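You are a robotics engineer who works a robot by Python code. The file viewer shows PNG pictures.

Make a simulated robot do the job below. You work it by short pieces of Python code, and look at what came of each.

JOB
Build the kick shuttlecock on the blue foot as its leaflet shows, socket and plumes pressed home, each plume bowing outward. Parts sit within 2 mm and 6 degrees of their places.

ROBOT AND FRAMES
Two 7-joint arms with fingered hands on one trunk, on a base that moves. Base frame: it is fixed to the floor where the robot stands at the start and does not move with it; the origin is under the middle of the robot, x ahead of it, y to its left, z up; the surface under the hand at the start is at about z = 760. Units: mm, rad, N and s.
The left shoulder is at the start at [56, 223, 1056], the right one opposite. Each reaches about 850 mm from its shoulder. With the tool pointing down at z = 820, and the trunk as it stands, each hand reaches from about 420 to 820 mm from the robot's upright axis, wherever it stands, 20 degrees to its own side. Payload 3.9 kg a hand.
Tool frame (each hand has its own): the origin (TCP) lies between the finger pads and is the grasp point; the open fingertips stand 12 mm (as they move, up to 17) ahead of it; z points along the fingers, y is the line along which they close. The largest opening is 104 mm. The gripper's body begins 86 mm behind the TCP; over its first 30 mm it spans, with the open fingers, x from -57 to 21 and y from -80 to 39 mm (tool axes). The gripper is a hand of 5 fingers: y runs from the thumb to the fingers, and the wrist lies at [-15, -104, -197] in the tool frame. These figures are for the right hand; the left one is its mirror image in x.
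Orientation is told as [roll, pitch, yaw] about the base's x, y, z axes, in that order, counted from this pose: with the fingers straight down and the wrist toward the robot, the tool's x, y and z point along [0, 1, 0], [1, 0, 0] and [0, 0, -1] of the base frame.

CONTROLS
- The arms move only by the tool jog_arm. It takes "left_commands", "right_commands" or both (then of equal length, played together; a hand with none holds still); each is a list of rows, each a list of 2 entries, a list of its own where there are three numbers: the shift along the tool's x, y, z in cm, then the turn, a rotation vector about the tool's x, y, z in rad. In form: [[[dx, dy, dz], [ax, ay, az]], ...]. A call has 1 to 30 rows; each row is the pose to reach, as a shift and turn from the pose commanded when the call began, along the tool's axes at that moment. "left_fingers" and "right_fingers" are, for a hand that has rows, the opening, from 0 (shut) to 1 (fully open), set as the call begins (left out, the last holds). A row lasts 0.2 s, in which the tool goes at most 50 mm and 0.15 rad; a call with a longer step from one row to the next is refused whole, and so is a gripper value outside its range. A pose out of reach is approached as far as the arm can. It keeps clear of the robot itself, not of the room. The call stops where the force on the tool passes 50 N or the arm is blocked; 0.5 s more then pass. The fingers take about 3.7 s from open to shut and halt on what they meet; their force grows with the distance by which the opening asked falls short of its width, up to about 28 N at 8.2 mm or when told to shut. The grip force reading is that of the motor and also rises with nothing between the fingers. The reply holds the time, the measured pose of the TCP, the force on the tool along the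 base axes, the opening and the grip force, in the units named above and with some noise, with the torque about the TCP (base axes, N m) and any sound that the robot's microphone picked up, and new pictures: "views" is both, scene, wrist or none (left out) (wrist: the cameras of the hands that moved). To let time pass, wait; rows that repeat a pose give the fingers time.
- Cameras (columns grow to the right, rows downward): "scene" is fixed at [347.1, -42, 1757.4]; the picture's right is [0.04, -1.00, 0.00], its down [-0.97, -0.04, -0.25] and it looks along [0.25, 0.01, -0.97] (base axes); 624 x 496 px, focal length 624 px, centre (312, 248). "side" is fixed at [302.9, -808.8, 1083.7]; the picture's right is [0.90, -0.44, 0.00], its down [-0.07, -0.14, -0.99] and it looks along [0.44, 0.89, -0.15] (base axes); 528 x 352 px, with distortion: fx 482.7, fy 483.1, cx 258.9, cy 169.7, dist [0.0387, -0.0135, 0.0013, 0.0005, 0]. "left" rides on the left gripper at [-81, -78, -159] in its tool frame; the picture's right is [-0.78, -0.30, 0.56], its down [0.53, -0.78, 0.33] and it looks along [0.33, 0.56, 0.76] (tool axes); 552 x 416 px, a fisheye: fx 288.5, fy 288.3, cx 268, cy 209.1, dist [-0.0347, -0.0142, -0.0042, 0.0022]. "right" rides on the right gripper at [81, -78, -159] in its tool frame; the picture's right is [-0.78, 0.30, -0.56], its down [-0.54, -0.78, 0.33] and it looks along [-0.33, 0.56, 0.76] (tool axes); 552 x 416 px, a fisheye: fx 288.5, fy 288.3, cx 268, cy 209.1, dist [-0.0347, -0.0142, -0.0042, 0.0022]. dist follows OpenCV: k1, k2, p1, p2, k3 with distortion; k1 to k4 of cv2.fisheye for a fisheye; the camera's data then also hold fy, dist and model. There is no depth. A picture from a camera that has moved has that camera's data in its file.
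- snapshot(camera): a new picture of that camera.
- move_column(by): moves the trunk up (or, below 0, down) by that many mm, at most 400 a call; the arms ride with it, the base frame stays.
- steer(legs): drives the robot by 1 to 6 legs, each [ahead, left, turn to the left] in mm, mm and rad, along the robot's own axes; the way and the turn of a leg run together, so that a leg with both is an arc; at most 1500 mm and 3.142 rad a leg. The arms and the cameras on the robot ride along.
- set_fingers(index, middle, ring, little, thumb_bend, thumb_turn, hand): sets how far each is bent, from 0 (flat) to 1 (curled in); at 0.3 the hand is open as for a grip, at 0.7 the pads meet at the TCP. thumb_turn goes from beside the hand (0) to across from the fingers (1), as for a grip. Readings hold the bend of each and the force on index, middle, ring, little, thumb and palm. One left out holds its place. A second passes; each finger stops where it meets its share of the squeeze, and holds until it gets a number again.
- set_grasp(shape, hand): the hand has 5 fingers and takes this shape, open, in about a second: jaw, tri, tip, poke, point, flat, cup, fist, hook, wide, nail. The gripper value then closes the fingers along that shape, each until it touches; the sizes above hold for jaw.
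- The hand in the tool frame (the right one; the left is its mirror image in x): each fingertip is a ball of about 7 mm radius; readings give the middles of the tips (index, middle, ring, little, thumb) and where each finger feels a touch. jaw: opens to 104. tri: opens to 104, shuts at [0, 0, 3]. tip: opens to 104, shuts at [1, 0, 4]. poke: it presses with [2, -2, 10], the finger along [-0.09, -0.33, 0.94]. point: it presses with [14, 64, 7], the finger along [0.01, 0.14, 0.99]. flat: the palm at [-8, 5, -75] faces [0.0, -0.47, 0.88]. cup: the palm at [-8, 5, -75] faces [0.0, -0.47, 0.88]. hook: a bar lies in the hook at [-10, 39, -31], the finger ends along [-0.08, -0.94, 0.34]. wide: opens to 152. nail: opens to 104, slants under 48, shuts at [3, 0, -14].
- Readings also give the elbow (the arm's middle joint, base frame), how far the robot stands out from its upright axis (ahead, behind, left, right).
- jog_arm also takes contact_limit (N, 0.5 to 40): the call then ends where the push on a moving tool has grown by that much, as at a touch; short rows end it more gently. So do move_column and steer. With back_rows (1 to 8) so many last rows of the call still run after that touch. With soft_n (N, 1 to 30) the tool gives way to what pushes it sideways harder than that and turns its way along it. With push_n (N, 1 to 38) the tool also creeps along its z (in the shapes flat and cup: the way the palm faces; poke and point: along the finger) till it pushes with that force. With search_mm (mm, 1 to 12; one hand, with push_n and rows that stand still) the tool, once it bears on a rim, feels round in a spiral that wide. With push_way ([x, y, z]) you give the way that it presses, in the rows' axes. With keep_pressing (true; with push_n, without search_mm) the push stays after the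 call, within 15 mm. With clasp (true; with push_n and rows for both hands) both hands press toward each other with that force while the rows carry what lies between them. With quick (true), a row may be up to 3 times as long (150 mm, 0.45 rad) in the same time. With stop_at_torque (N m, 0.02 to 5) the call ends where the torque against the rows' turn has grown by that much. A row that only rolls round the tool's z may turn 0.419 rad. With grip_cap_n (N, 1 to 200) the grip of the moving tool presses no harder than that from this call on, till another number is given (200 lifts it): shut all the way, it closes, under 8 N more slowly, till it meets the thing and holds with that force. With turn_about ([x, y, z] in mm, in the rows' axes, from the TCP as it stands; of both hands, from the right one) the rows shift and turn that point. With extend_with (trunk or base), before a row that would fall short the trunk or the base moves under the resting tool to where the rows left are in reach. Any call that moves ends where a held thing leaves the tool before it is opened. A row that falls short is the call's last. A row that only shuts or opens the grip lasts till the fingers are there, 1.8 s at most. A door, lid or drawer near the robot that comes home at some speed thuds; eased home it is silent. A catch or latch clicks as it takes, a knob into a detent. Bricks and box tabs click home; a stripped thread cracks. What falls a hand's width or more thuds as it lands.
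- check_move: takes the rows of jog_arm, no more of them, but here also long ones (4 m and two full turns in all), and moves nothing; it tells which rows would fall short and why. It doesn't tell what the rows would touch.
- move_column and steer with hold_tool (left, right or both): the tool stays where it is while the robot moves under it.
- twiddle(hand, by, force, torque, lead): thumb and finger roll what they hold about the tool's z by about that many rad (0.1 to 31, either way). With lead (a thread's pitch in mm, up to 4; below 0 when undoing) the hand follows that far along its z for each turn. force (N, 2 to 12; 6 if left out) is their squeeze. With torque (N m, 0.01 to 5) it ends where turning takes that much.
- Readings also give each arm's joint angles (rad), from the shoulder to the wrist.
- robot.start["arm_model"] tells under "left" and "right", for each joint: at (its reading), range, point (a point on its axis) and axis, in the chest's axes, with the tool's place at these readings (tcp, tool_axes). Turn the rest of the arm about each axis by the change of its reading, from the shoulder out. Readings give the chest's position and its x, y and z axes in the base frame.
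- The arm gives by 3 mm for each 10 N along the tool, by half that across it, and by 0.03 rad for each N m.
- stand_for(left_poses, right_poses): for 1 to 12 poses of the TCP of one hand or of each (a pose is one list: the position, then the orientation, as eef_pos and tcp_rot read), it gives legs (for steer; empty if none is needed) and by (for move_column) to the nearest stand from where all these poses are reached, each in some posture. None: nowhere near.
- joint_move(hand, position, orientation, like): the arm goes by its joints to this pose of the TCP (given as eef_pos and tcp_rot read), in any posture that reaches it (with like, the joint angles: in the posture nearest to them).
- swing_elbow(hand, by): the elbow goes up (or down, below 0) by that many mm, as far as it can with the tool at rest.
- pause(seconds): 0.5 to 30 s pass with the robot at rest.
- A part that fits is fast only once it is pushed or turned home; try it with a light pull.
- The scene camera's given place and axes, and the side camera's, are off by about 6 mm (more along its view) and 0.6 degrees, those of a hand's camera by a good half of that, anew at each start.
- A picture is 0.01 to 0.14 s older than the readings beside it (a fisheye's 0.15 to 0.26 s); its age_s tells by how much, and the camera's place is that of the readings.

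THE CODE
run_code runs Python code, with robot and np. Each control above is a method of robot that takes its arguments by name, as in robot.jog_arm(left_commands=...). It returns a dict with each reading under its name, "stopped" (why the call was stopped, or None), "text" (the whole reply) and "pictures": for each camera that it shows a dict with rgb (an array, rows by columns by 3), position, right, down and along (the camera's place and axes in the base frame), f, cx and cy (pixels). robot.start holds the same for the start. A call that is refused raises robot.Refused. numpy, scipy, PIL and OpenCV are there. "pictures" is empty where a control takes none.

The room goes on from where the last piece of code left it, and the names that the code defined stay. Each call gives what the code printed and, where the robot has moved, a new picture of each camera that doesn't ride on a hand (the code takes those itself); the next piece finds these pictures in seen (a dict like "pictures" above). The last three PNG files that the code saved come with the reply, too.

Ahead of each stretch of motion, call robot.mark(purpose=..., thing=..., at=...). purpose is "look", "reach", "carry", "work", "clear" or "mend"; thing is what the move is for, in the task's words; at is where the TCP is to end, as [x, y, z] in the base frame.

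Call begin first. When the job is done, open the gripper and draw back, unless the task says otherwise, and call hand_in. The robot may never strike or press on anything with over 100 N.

Request:
begin()

```text
The code runs in /workdir/runs/start0.
clock: 0.0
left_eef_pos: [482.4, 210.4, 1052.4]
left_tcp_rot: [0.0, 0.002, -0.002]
left_ft_force: [-0.1, -0.6, -0.7]
left_ft_torque: [-0.04, -0.01, -0.01]
left_grip_width: 103.8
left_grasp_force: 0.1
left_shape: jaw
left_bend: [0.3, 0.3, 0.3, 0.3, 0.3, 0.97]
left_finger forces: [0.0, 0.1, 0.0, 0.1, 0.0, 0.1]
left_fingertips: [[-6.3, 58.0, 3.0], [11.2, 58.7, 4.1], [28.2, 60.5, -0.2], [43.5, 57.1, -19.6], [0.0, -59.1, 2.1]]
left_joint angles: [1.625, 0.75, -0.723, 2.004, 1.168, -2.012, 0.93]
left_elbow: [304.1, 437.8, 1043.0]
right_eef_pos: [503.9, -273.9, 1082.4]
right_tcp_rot: [-0.001, 0.004, 0.0]
right_ft_force: [-0.3, 0.2, -0.4]
right_ft_torque: [0.01, -0.02, -0.01]
right_grip_width: 103.6
right_grasp_force: 0.1
right_shape: jaw
right_bend: [0.3, 0.3, 0.3, 0.3, 0.3, 0.97]
right_finger forces: [0.1, 0.0, 0.1, 0.1, 0.0, 0.1]
right_fingertips: [[6.6, 58.2, 3.6], [-11.5, 59.0, 4.2], [-27.0, 58.8, 0.0], [-42.9, 57.7, -19.6], [-0.8, -58.7, 1.7]]
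right_joint angles: [1.688, 0.859, -0.716, 1.84, -1.934, 1.946, -2.419]
right_elbow: [280.4, -462.4, 1061.8]
trunk travel left (down, up): [-180.0, 212.0]
robot x, y, heading: [2.4, 2.2, 0.005]
stands out: [580.0, 422.0, 515.0, 543.0]
chest position: [17.9, -1.3, 1061.2]
chest axes: [[0.9869, 0.0, -0.1614], [0.0, 1.0, 0.0002], [0.1614, -0.0002, 0.9869]]
at 0 s; pictures: scene, side
```

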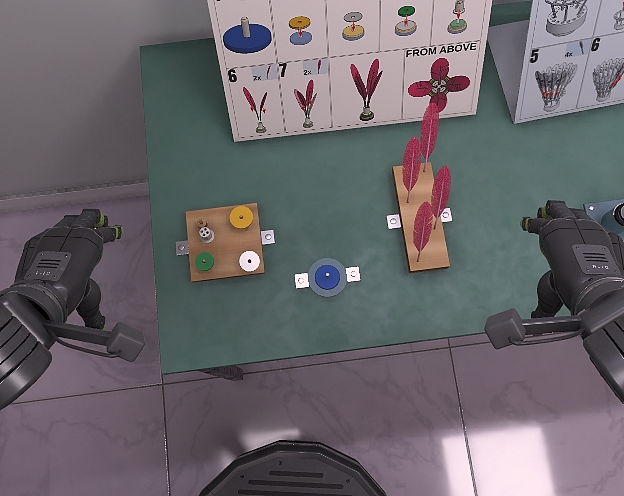

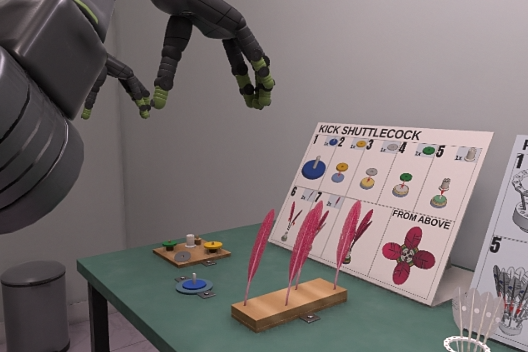

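```python
from PIL import Image
import cv2, json
print(robot.start.keys())
for k,v in robot.start['pictures'].items():
    print(k,{a:b for a,b in v.items() if a!='rgb'})
print(robot.start['arm_model'])
def save(rgb,name,box=None,s=1):
    im=Image.fromarray(rgb)
    if box: im=im.crop(box)
    im=im.resize((int(im.width*s),int(im.height*s)),Image.LANCZOS)
    im.save(name)
P=robot.start['pictures']
save(P['scene']['rgb'],'a.png',(190,0,500,150),5)
save(P['side']['rgb'],'b.png',(270,110,500,310),6)
save(P['scene']['rgb'],'c.png',(165,180,375,310),7)
```

```text
dict_keys(['stopped', 'text', 'clock', 'left_eef_pos', 'left_tcp_rot', 'left_ft_force', 'left_ft_torque', 'left_grip_width', 'left_grasp_force', 'left_shape', 'left_bend', 'left_finger forces', 'left_fingertips', 'left_joint angles', 'left_elbow', 'right_eef_pos', 'right_tcp_rot', 'right_ft_force', 'right_ft_torque', 'right_grip_width', 'right_grasp_force', 'right_shape', 'right_bend', 'right_finger forces', 'right_fingertips', 'right_joint angles', 'right_elbow', 'trunk travel left (down, up)', 'robot x, y, heading', 'stands out', 'chest position', 'chest axes', 'pictures', 'arm_model'])
scene {'position': array([ 347.1,  -42. , 1757.4]), 'right': array([ 0.0372, -0.9993,  0.    ]), 'down': array([-0.9682, -0.0361, -0.2476]), 'along': array([ 0.2474,  0.0092, -0.9689]), 'f': 624.4, 'cx': 312.0, 'cy': 248.0, 'age_s': 0.118}
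right {'position': array([ 426.3, -193. , 1240.2]), 'right': array([ 0.2971, -0.7765,  0.5556]), 'down': array([-0.7771, -0.5348, -0.3317]), 'along': array([ 0.5547, -0.3333, -0.7624]), 'f': 288.5, 'cx': 268.0, 'cy': 209.1, 'fy': 288.3, 'dist': array([-0.0347, -0.0142, -0.0042,  0.0022]), 'model': 'fisheye', 'age_s': 0.191}
left {'position': array([ 402.7,  130.5, 1210.6]), 'right': array([-0.2958, -0.7757, -0.5575]), 'down': array([-0.7767,  0.5351, -0.3323]), 'along': array([ 0.5561,  0.3347, -0.7607]), 'f': 288.5, 'cx': 268.0, 'cy': 209.1, 'fy': 288.3, 'dist': array([-0.0347, -0.0142, -0.0042,  0.0022]), 'model': 'fisheye', 'age_s': 0.222}
side {'position': array([ 302.9, -808.8, 1083.7]), 'right': array([ 0.897 , -0.4421,  0.    ]), 'down': array([-0.0681, -0.1381, -0.9881]), 'along': array([ 0.4369,  0.8863, -0.154 ]), 'f': 482.7, 'cx': 258.9, 'cy': 169.7, 'fy': 483.1, 'dist': array([ 0.0387, -0.0135,  0.0013,  0.0005,  0.    ]), 'model': 'radial', 'age_s': 0.109}
{'left': {'at': [1.6242, 0.75014, -0.72204, 2.00346, 1.16832, -2.01184, 0.92991], 'range': [[-1.15192, 2.96706], [-0.40143, 2.56563], [-2.56563, 2.56563], [0.03491, 2.51327], [-2.86234, 2.86234], [-2.00713, 2.00713], [-3.00197, 3.00197]], 'point': [[37.8, 153.8, 0.3], [37.8, 223.3, 0.3], [109.6, 290.3, 4.3], [285.3, 437.0, 29.0], [308.2, 375.2, 102.6], [321.5, 226.2, 243.7], [361.3, 226.2, 205.7]], 'axis': [[0.0, -1.0, 0.0002], [-0.0553, 0.0002, 0.9985], [-0.7305, -0.6818, -0.0403], [0.5474, -0.5492, -0.6315], [-0.0644, 0.7247, -0.6861], [-0.5533, -0.5981, -0.5798], [-0.7235, 0.0001, 0.6903]], 'slides': [False, False, False, False, False, False, False], 'tcp': [456.6, 211.1, 66.0], 'tool_axes': [[-0.0001, 1.0, -0.0002], [0.9867, 0.0001, 0.1624], [0.1624, -0.0002, -0.9867]]}, 'right': {'at': [1.68791, 0.85853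, -0.71628, 1.8401, -1.93295, 1.94657, -2.41955], 'range': [[-1.15192, 2.96706], [-0.40143, 2.56563], [-2.56563, 2.56563], [0.03491, 2.51327], [-2.86234, 2.86234], [-2.00713, 2.00713], [-3.00197, 3.00197]], 'point': [[37.8, -153.3, 0.4], [37.8, -222.8, 0.4], [101.6, -297.2, 8.1], [258.5, -462.2, 42.1], [294.1, -415.0, 121.2], [338.7, -288.5, 277.1], [378.4, -288.5, 239.1]], 'axis': [[0.0, -1.0, 0.0002], [0.1187, -0.0002, -0.9929], [0.6488, -0.7569, 0.0778], [-0.6449, -0.4927, 0.5843], [0.2168, 0.6151, 0.758], [-0.4569, 0.7502, -0.4781], [0.723, 0.0001, -0.6908]], 'slides': [False, False, False, False, False, False, False], 'tcp': [473.6, -273.5, 99.3], 'tool_axes': [[-0.0004, 1.0, -0.0003], [0.9868, 0.0004, 0.1617], [0.1617, -0.0002, -0.9868]]}}
at 0 s; pictures: a.png, b.png, c.png
```

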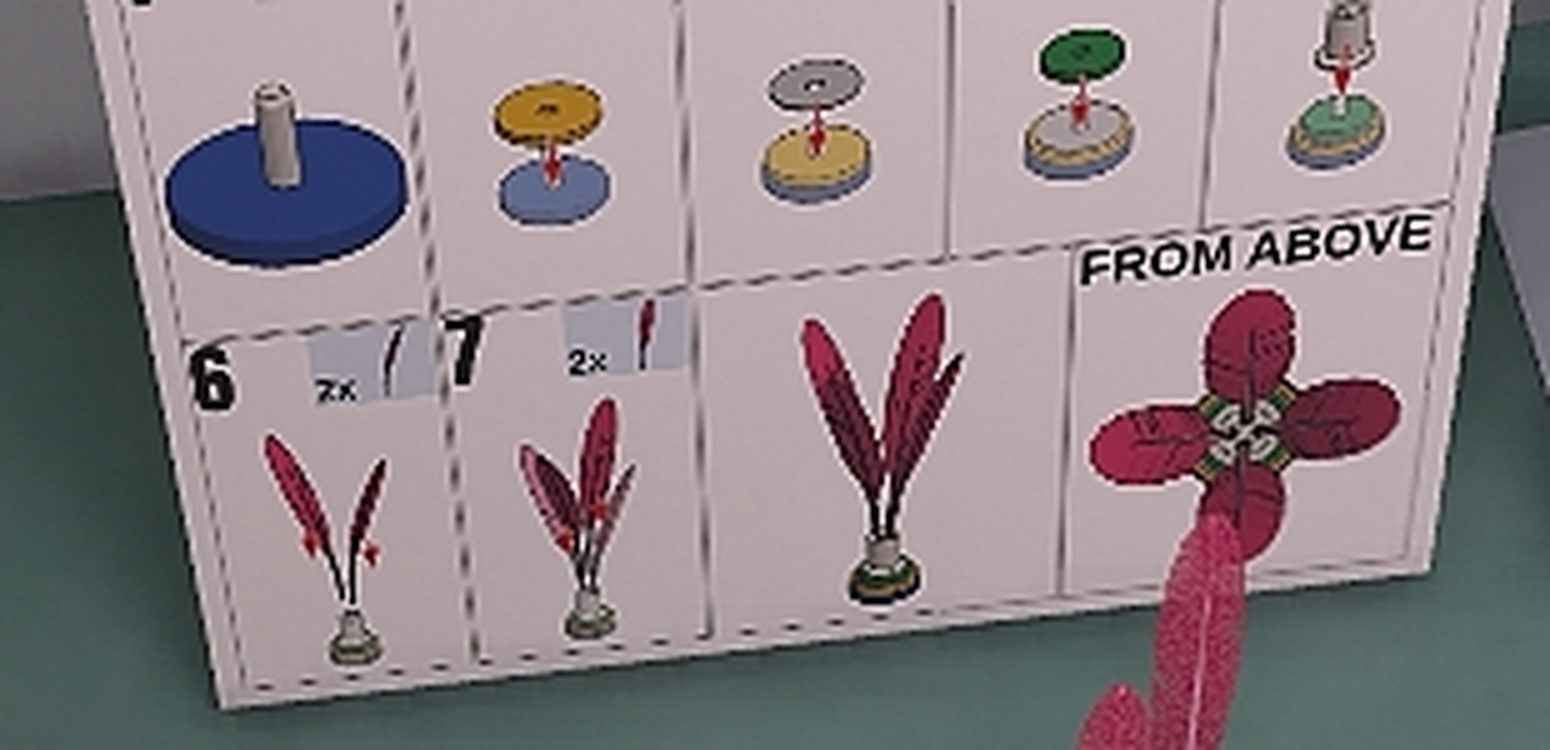

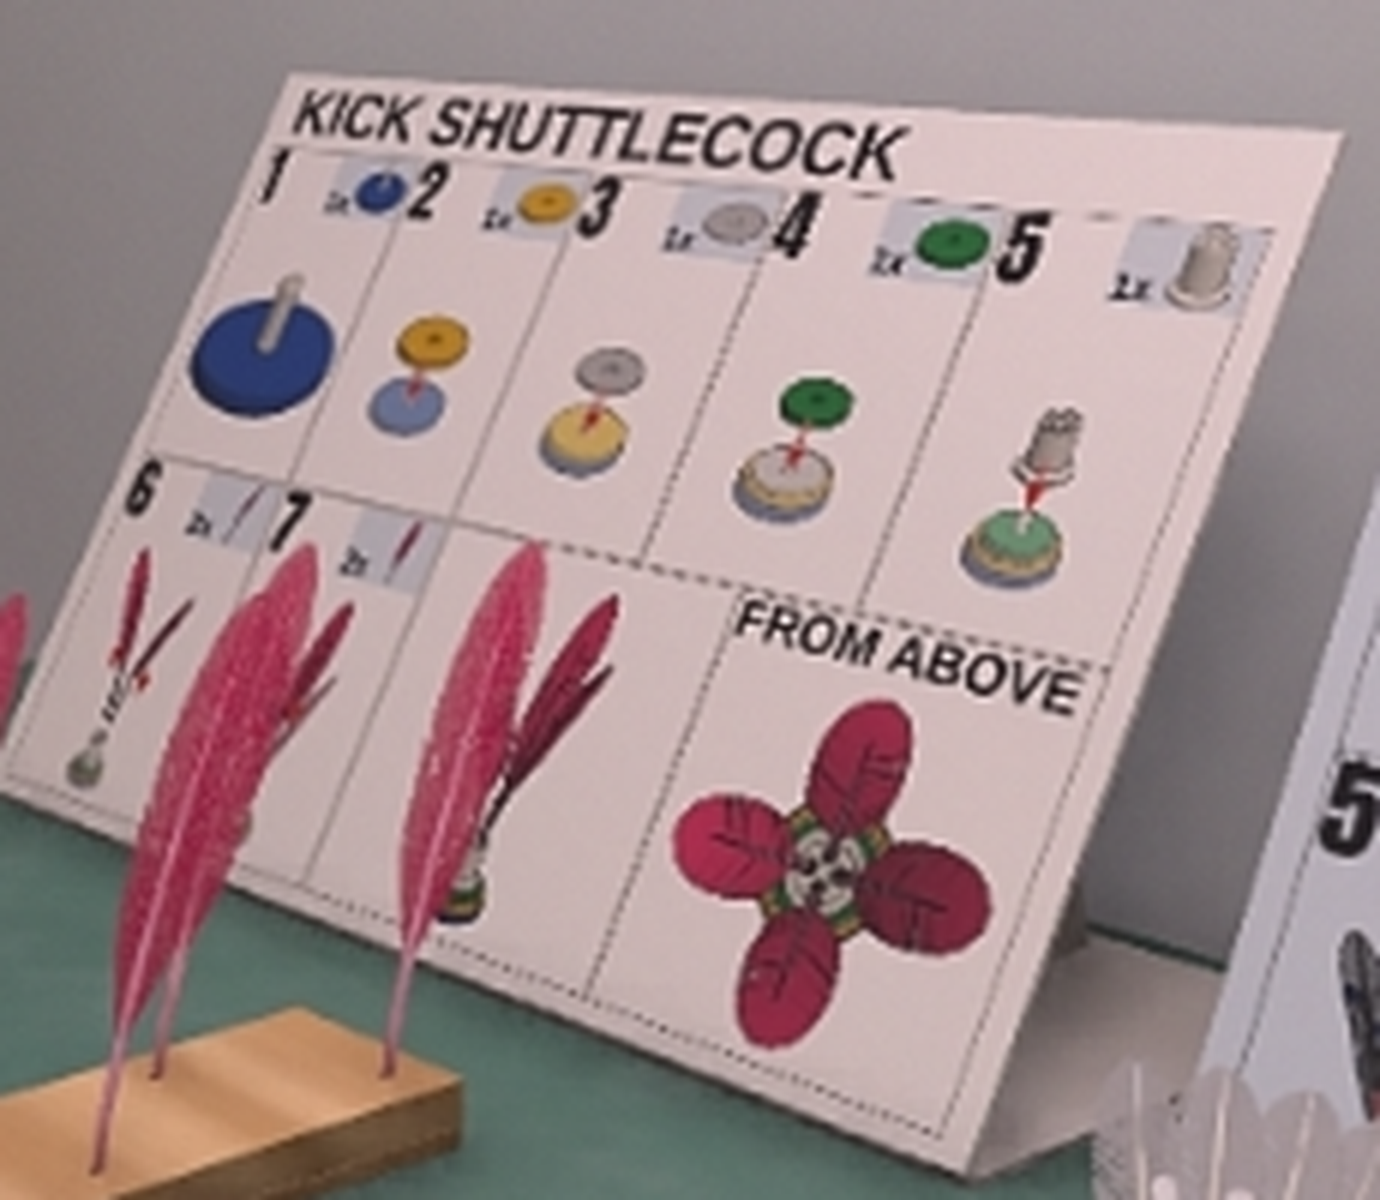

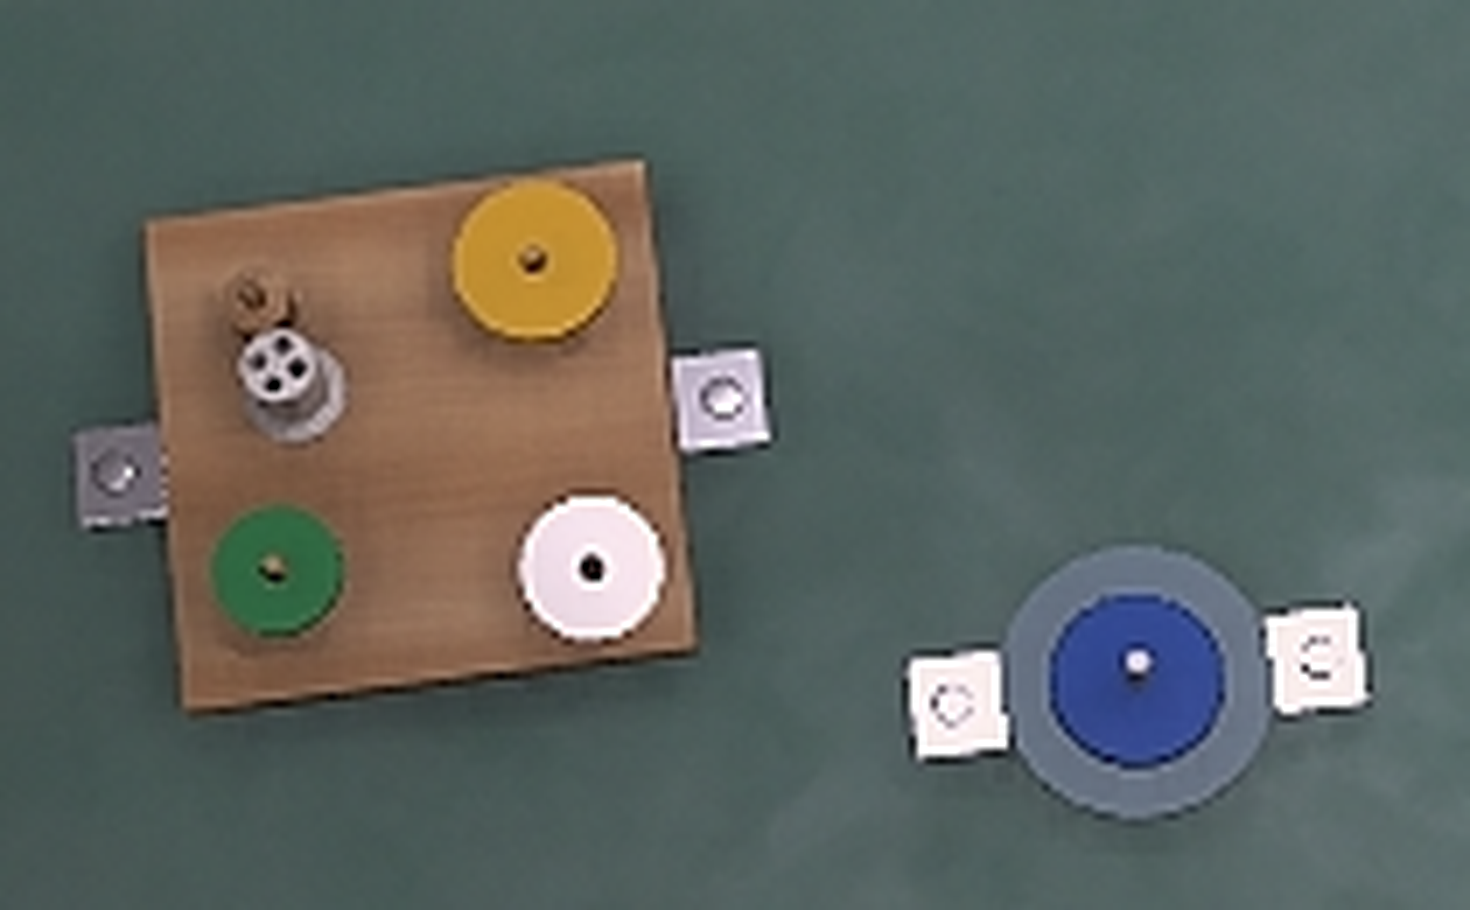

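```python
def snap(cam,n=1):
    acc=[];pic=None
    for i in range(n):
        r=robot.snapshot(camera=cam)
        pic=r['pictures'][cam]
        acc.append(pic['rgb'].astype(np.float32))
    pic=dict(pic); pic['rgb']=np.clip(np.mean(acc,0)+.5,0,255).astype(np.uint8); pic['r']=r
    return pic
import time
t=time.time()
S0=snap('scene',6); D0=snap('side',6); L0=snap('left',3); R0=snap('right',3)
print(time.time()-t, S0['r']['text'])
save(D0['rgb'],'a.png',(140,215,250,310),12)
Image.fromarray(np.hstack([L0['rgb'],R0['rgb']])).resize((2208,832),Image.LANCZOS).save('b.png')
save(D0['rgb'],'c.png',(220,185,380,340),8)
```

```text
13.556704759597778 taken
at 0 s; pictures: a.png, c.png
```

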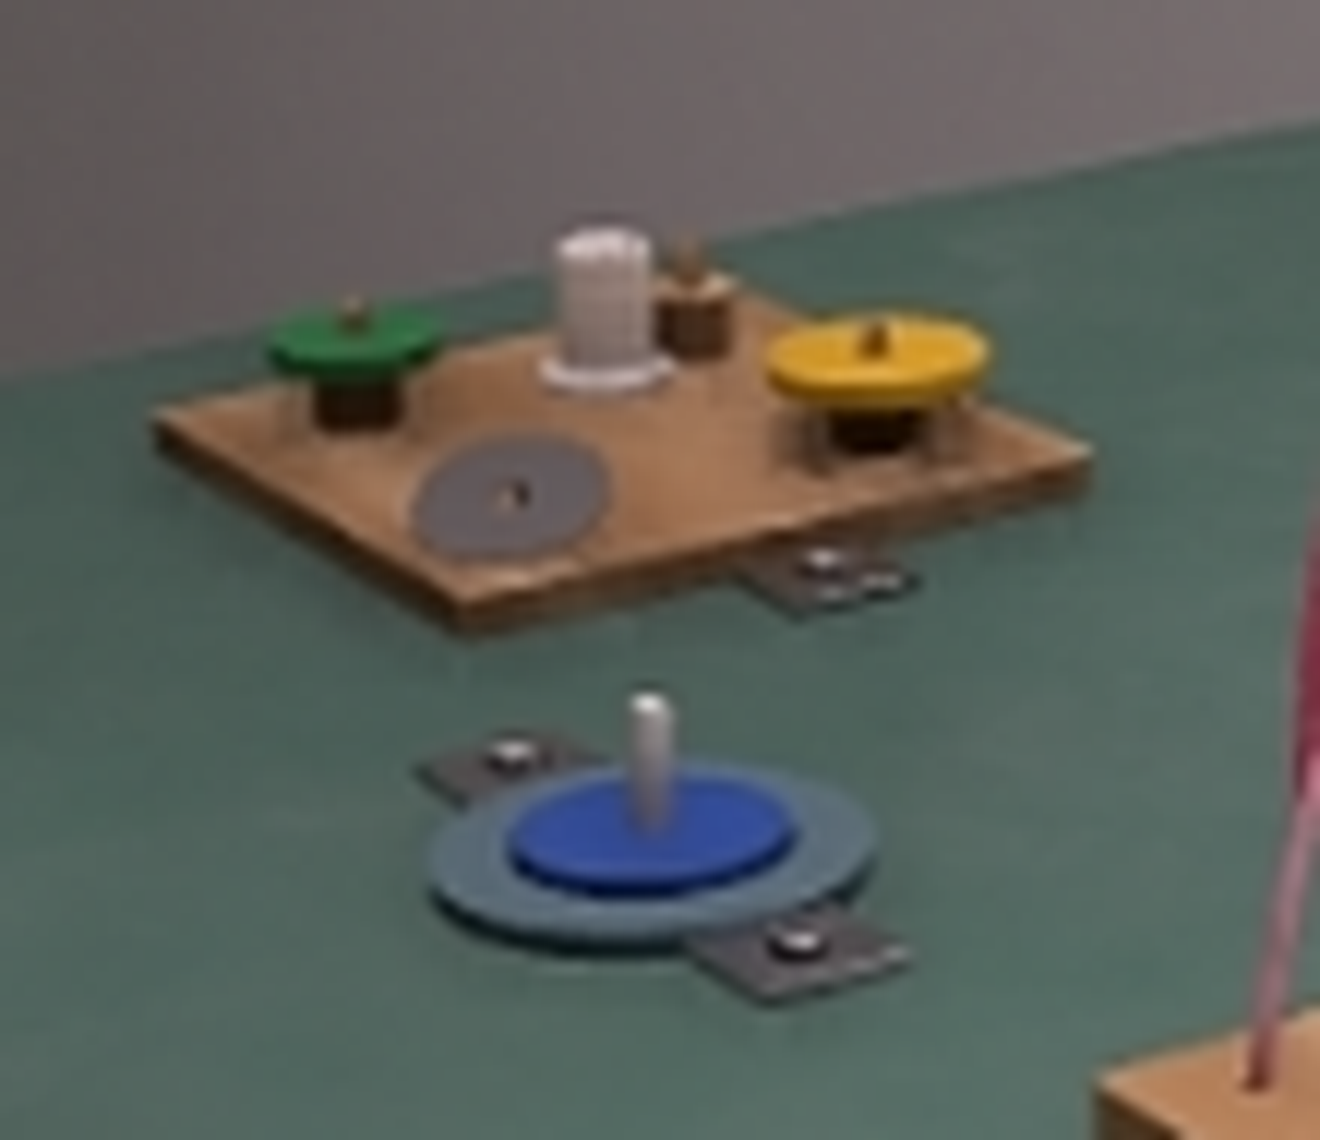

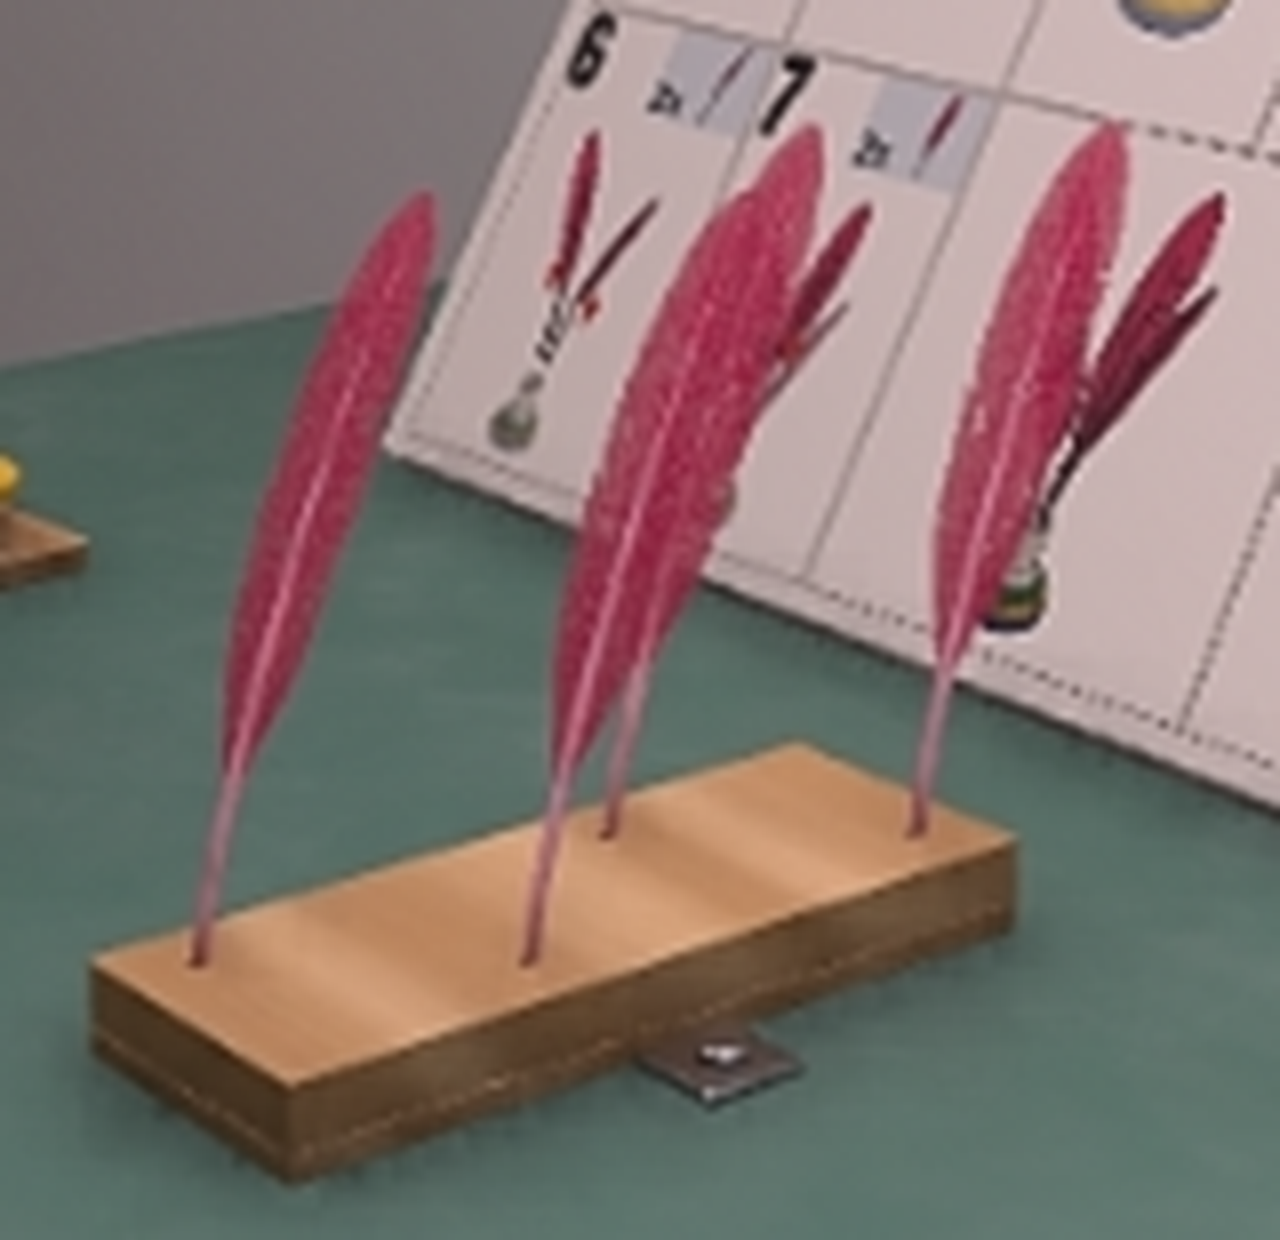

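```python
save(L0['rgb'],'a.png',None,2.5)
save(R0['rgb'],'b.png',None,2.5)
save(S0['rgb'],'c.png',(175,190,285,290),12)
```

```text
at 0 s; pictures: a.png, b.png, c.png
```

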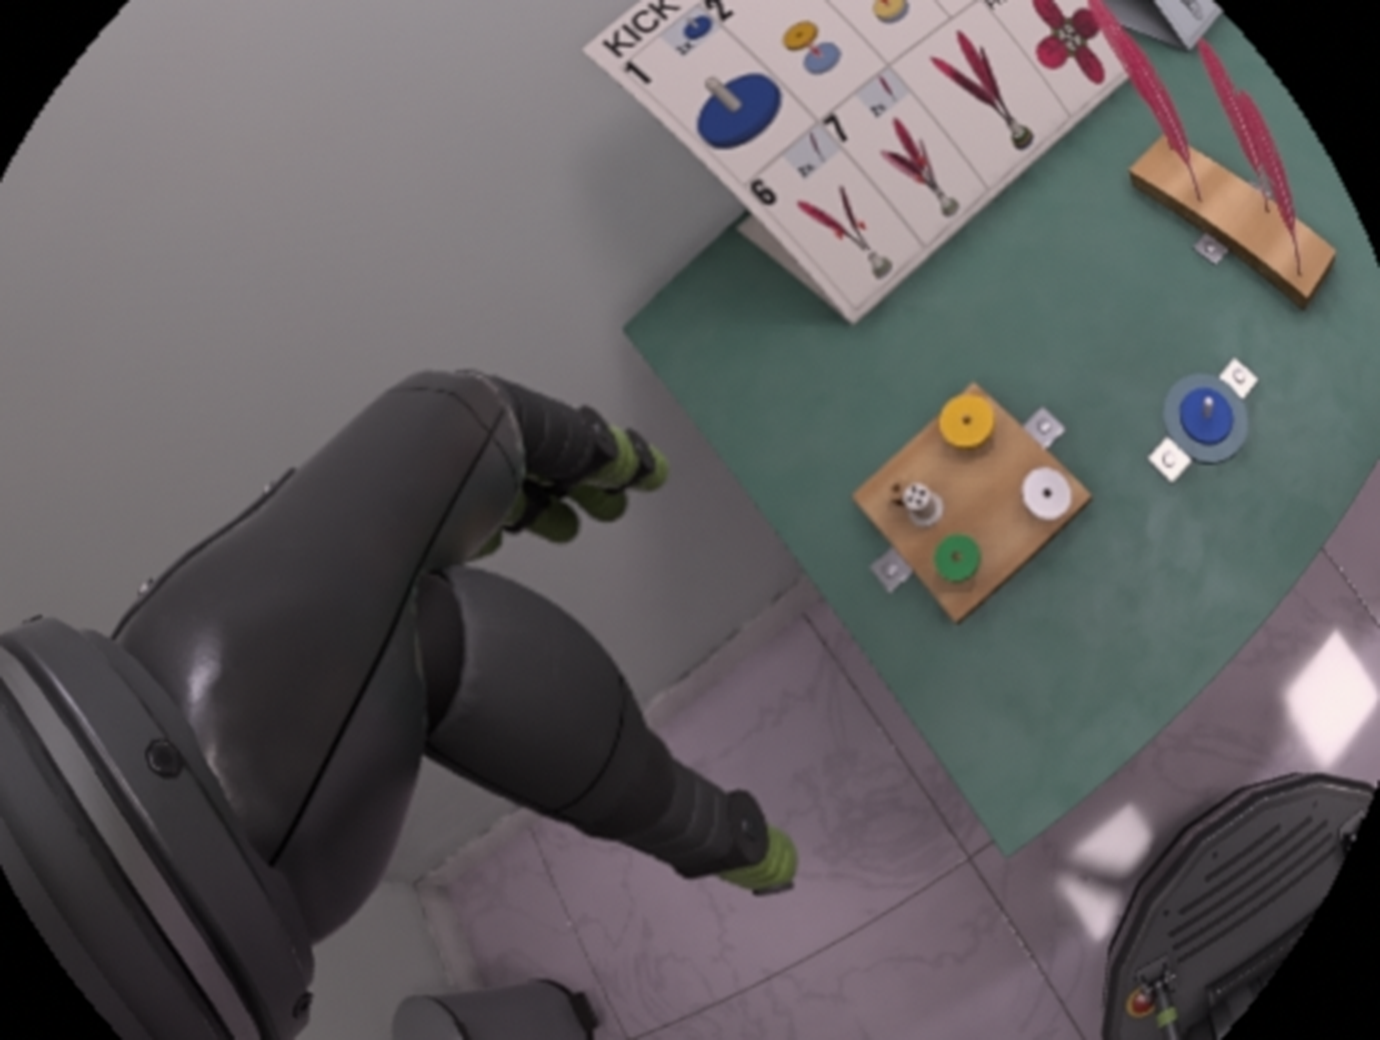

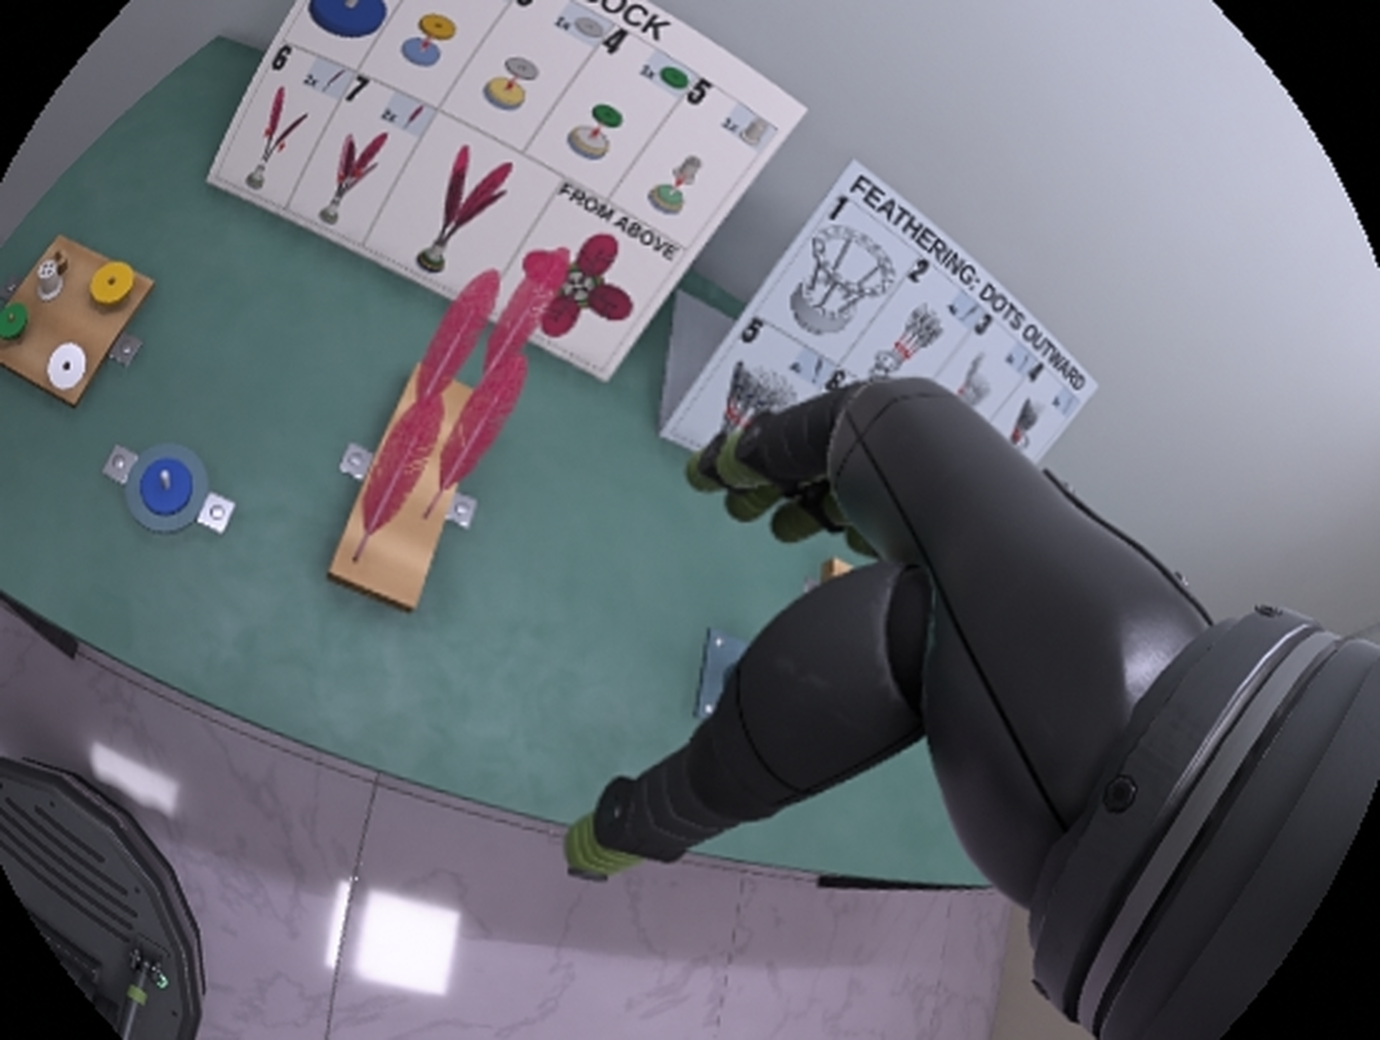

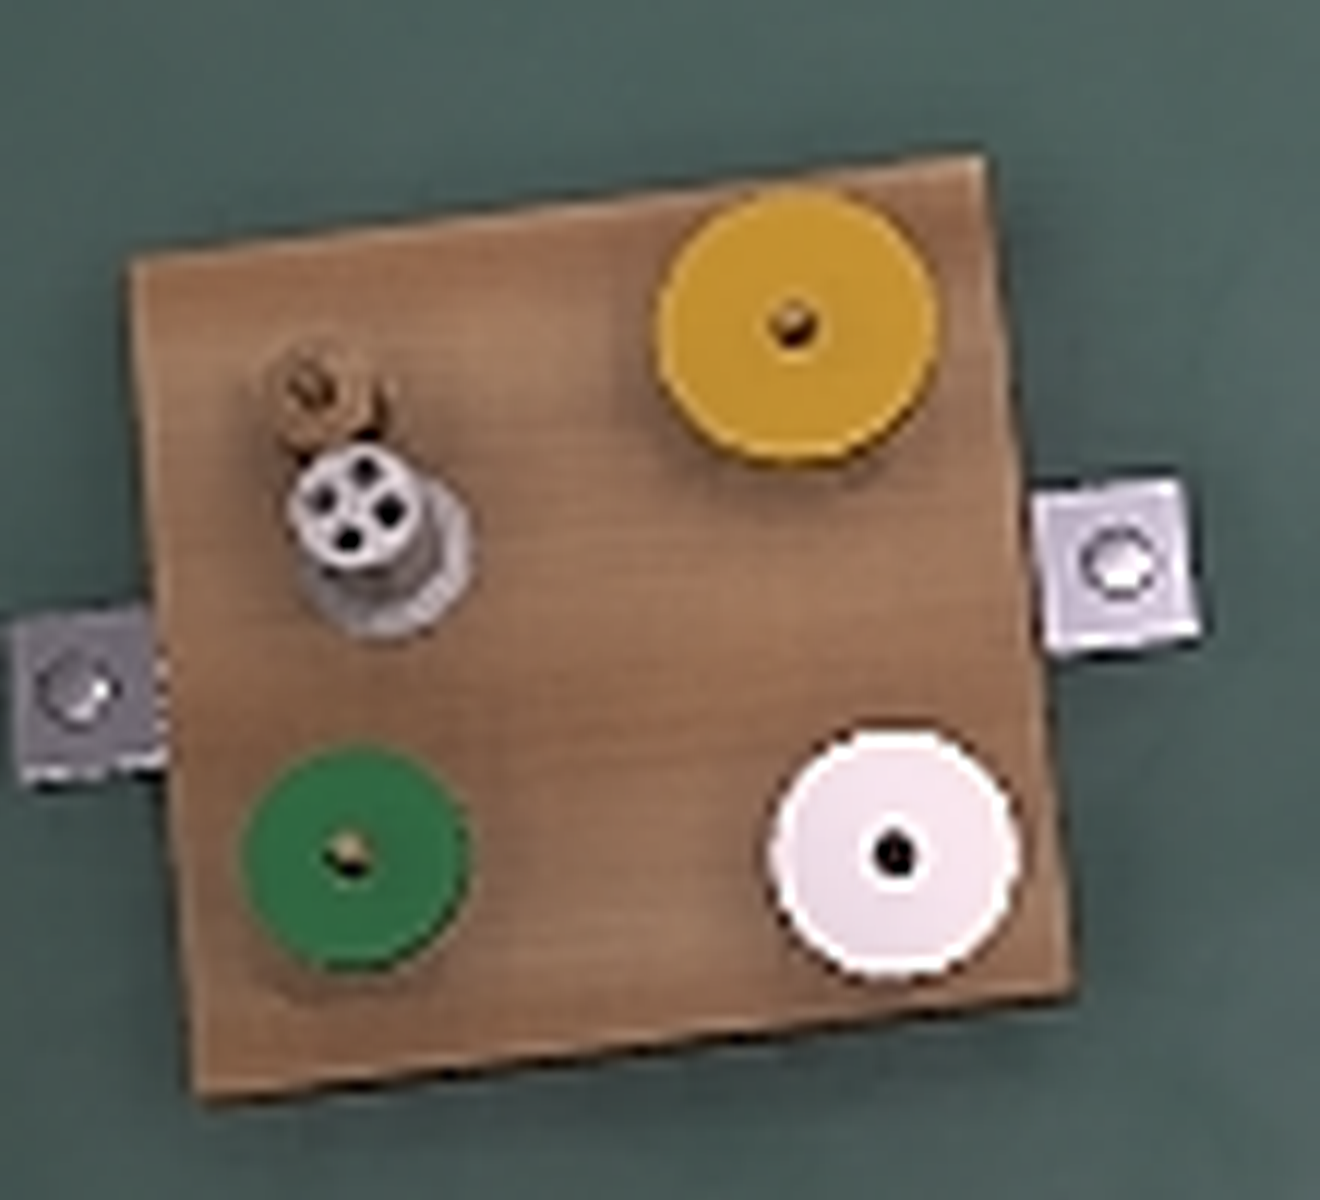

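```python
from scipy.spatial.transform import Rotation as Rot
from scipy.optimize import least_squares
def camR(p): 
    M=np.array([p['right'],p['down'],p['along']],float)
    u,s,vt=np.linalg.svd(M); return u@vt
def proj_c(p,Xc):
    Xc=np.atleast_2d(Xc)
    fx=p['f'];fy=p.get('fy',fx);m=p.get('model')
    if m=='fisheye':
        r=np.hypot(Xc[:,0],Xc[:,1]);th=np.arctan2(r,Xc[:,2]);k=p['dist']
        td=th*(1+k[0]*th**2+k[1]*th**4+k[2]*th**6+k[3]*th**8)
        s=td/np.maximum(r,1e-9);x=Xc[:,0]*s;y=Xc[:,1]*s
    else:
        x=Xc[:,0]/Xc[:,2];y=Xc[:,1]/Xc[:,2]
        if m=='radial':
            k1,k2,p1,p2,k3=p['dist'];r2=x*x+y*y;d=1+k1*r2+k2*r2**2+k3*r2**3
            x,y=x*d+2*p1*x*y+p2*(r2+2*x*x),y*d+p1*(r2+2*y*y)+2*p2*x*y
    return np.c_[fx*x+p['cx'],fy*y+p['cy']]
def proj(p,X):
    return proj_c(p,(np.atleast_2d(X)-p['position'])@camR(p).T)
def ray(p,uv):
    f=lambda a:(proj_c(p,np.array([a[0],a[1],1.]))[0]-uv)
    a=least_squares(f,[(uv[0]-p['cx'])/p['f'],(uv[1]-p['cy'])/p['f']]).x
    d=np.array([a[0],a[1],1.])@camR(p);return d/np.linalg.norm(d)
def onz(p,uv,z):
    d=ray(p,np.array(uv,float));return p['position']+d*(z-p['position'][2])/d[2]
def tri(obs):
    A=np.zeros((3,3));b=np.zeros(3)
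    for p,uv in obs:
        d=ray(p,np.array(uv,float));M=np.eye(3)-np.outer(d,d);A+=M;b+=M@p['position']
    X=np.linalg.solve(A,b)
    r=least_squares(lambda X:np.concatenate([proj(p,X)[0]-uv for p,uv in obs]),X)
    return r.x,r.fun
from PIL import ImageDraw
def zoom(p,box,s,grid=10,pts=None,lines=None,gamma=1):
    rgb=p['rgb']
    if gamma!=1: rgb=(255*(rgb/255.)**gamma).astype(np.uint8)
    im=Image.fromarray(rgb).crop(box);im=im.resize((int(im.width*s),int(im.height*s)),Image.BICUBIC)
    d=ImageDraw.Draw(im)
    if grid:
        for x in range(-(-box[0]//grid)*grid,box[2],grid):
            d.line([((x-box[0])*s,0),((x-box[0])*s,8)],fill=(255,255,0));d.text(((x-box[0])*s+2,8),str(x),fill=(255,255,0))
        for y in range(-(-box[1]//grid)*grid,box[3],grid):
            d.line([(0,(y-box[1])*s),(8,(y-box[1])*s)],fill=(255,255,0));d.text((10,(y-box[1])*s-4),str(y),fill=(255,255,0))
    if pts is not None:
        for u,v in pts:
            x,y=(u-box[0])*s,(v-box[1])*s;d.line([(x-4,y),(x+4,y)],fill=(0,255,255));d.line([(x,y-4),(x,y+4)],fill=(0,255,255))
    if lines is not None:
        for L in lines:
            d.line([((u-box[0])*s,(v-box[1])*s) for u,v in L],fill=(0,255,255))
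    return im
np.set_printoptions(precision=2,suppress=True,linewidth=160)
zoom(L0,(335,140,515,260),8).save('a.png')
zoom(R0,(0,85,110,225),9).save('b.png')
zoom(D0,(165,243,205,275),30).save('c.png')
```

```text
at 0 s; pictures: a.png, b.png, c.png
```

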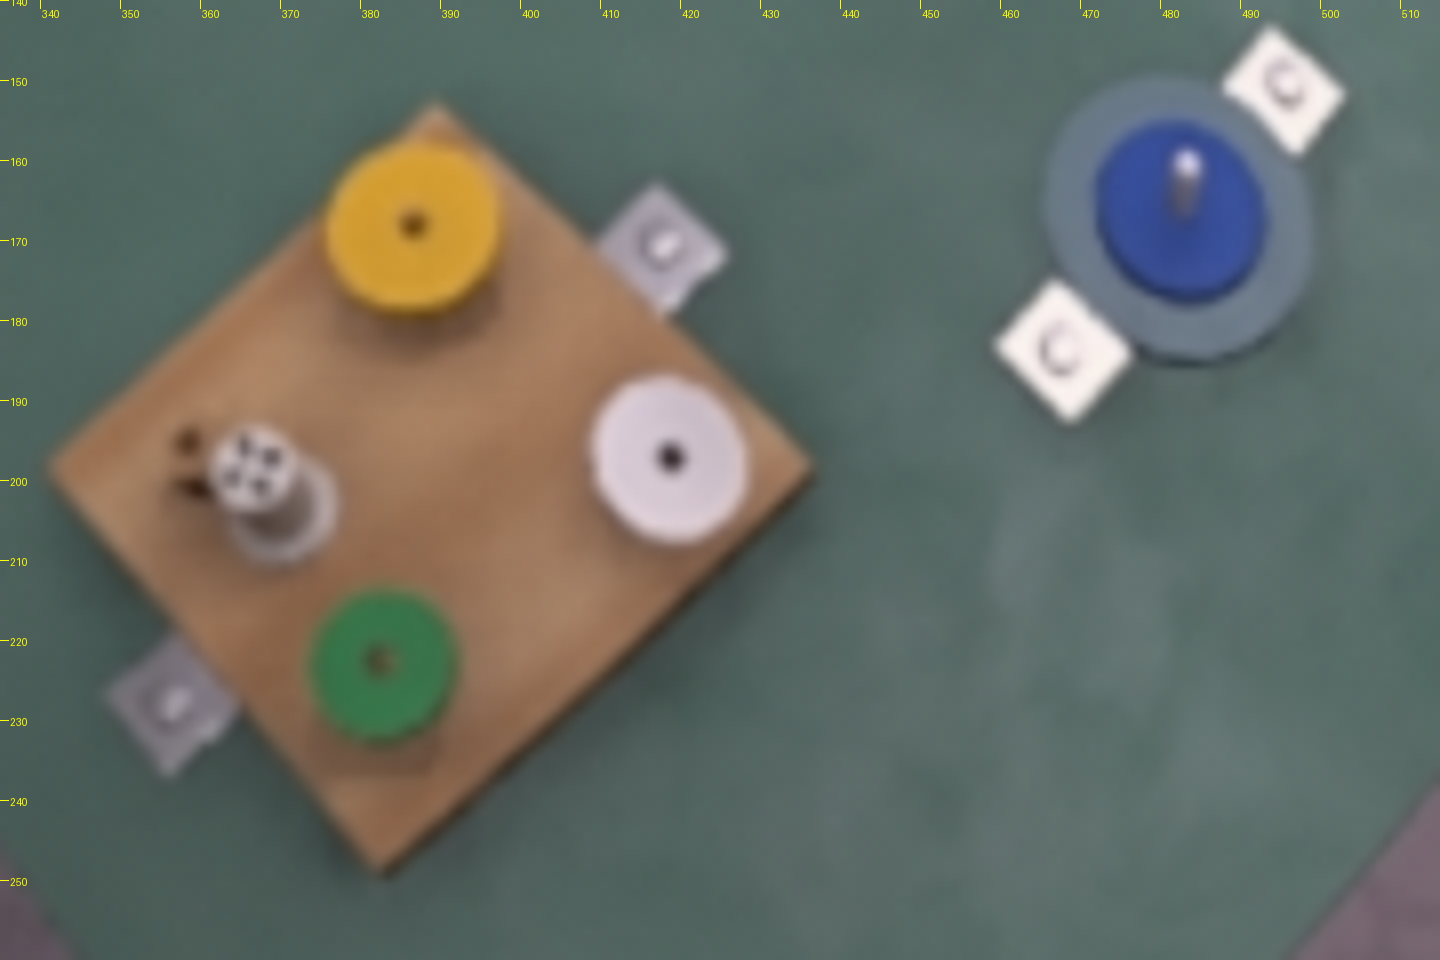

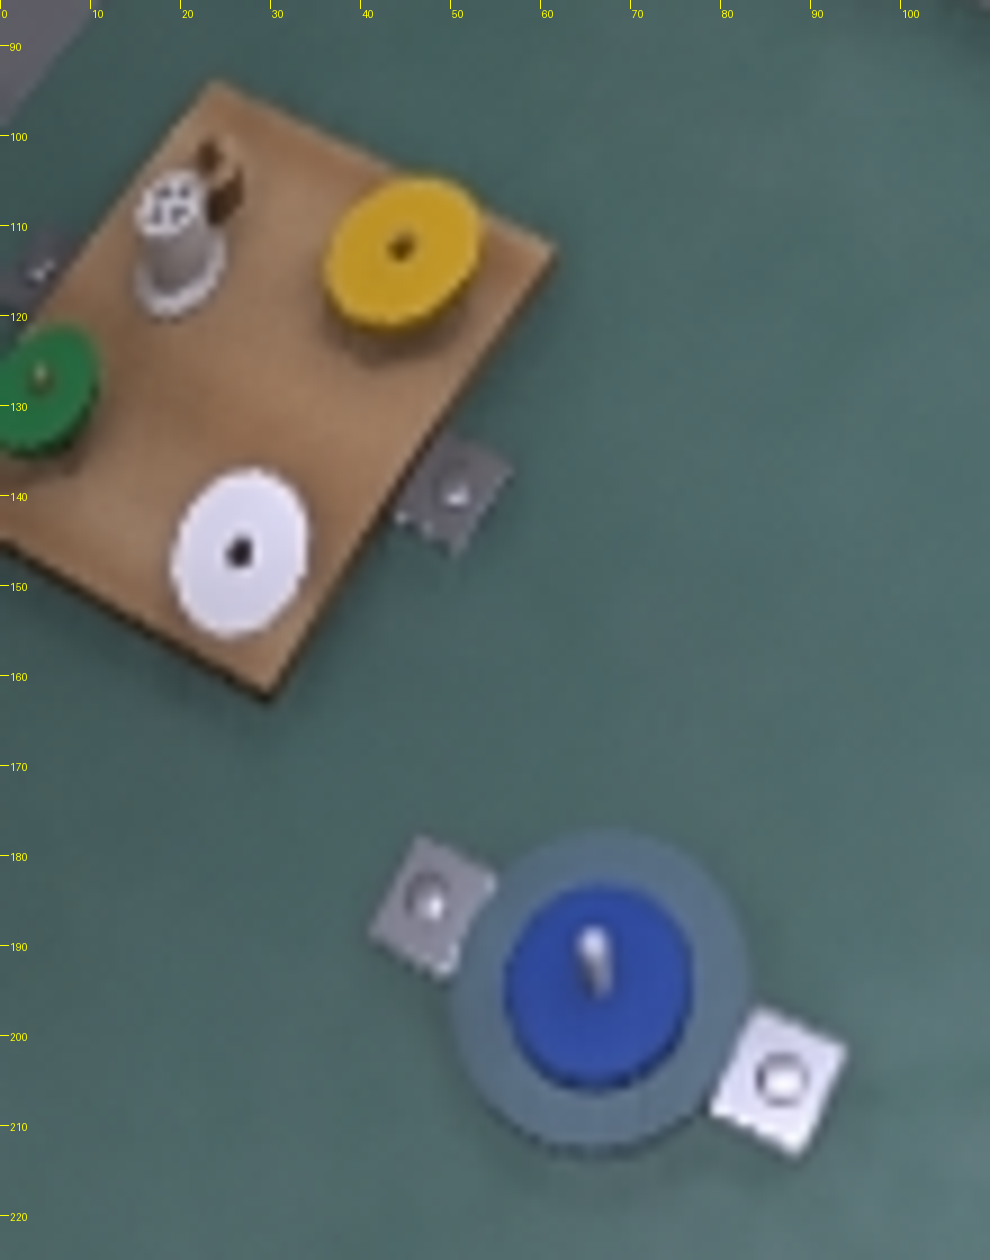

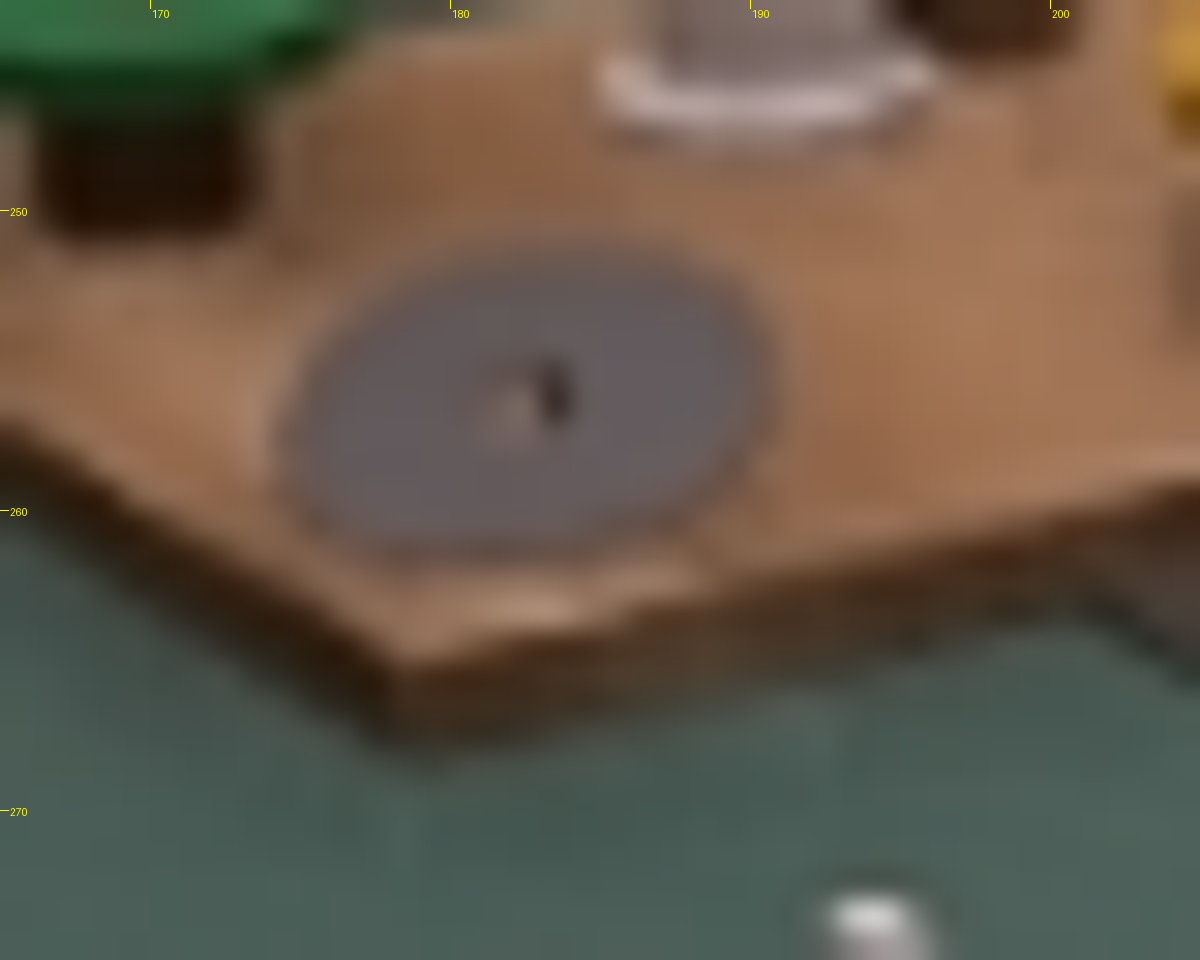

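```python
print(S0['r'].keys())
for i in range(4):
    p=robot.snapshot(camera='left')['pictures']['left'];print(p['position'],p['along']*1000,p['right']*1000)
zoom(S0,(285,95,465,305),6).save('a.png')
zoom(R0,(110,90,250,255),7).save('b.png')
zoom(L0,(425,0,552,135),9).save('c.png')
```

```text
dict_keys(['stopped', 'text', 'taken', 'pictures'])
[ 402.7  130.5 1210.6] [ 556.1  334.7 -760.7] [-295.8 -775.7 -557.5]
[ 402.7  130.5 1210.6] [ 556.1  334.7 -760.7] [-295.8 -775.7 -557.5]
[ 402.7  130.5 1210.6] [ 556.1  334.7 -760.7] [-295.8 -775.7 -557.5]
[ 402.7  130.5 1210.6] [ 556.1  334.7 -760.7] [-295.8 -775.7 -557.5]
at 0 s; pictures: a.png, b.png, c.png
```

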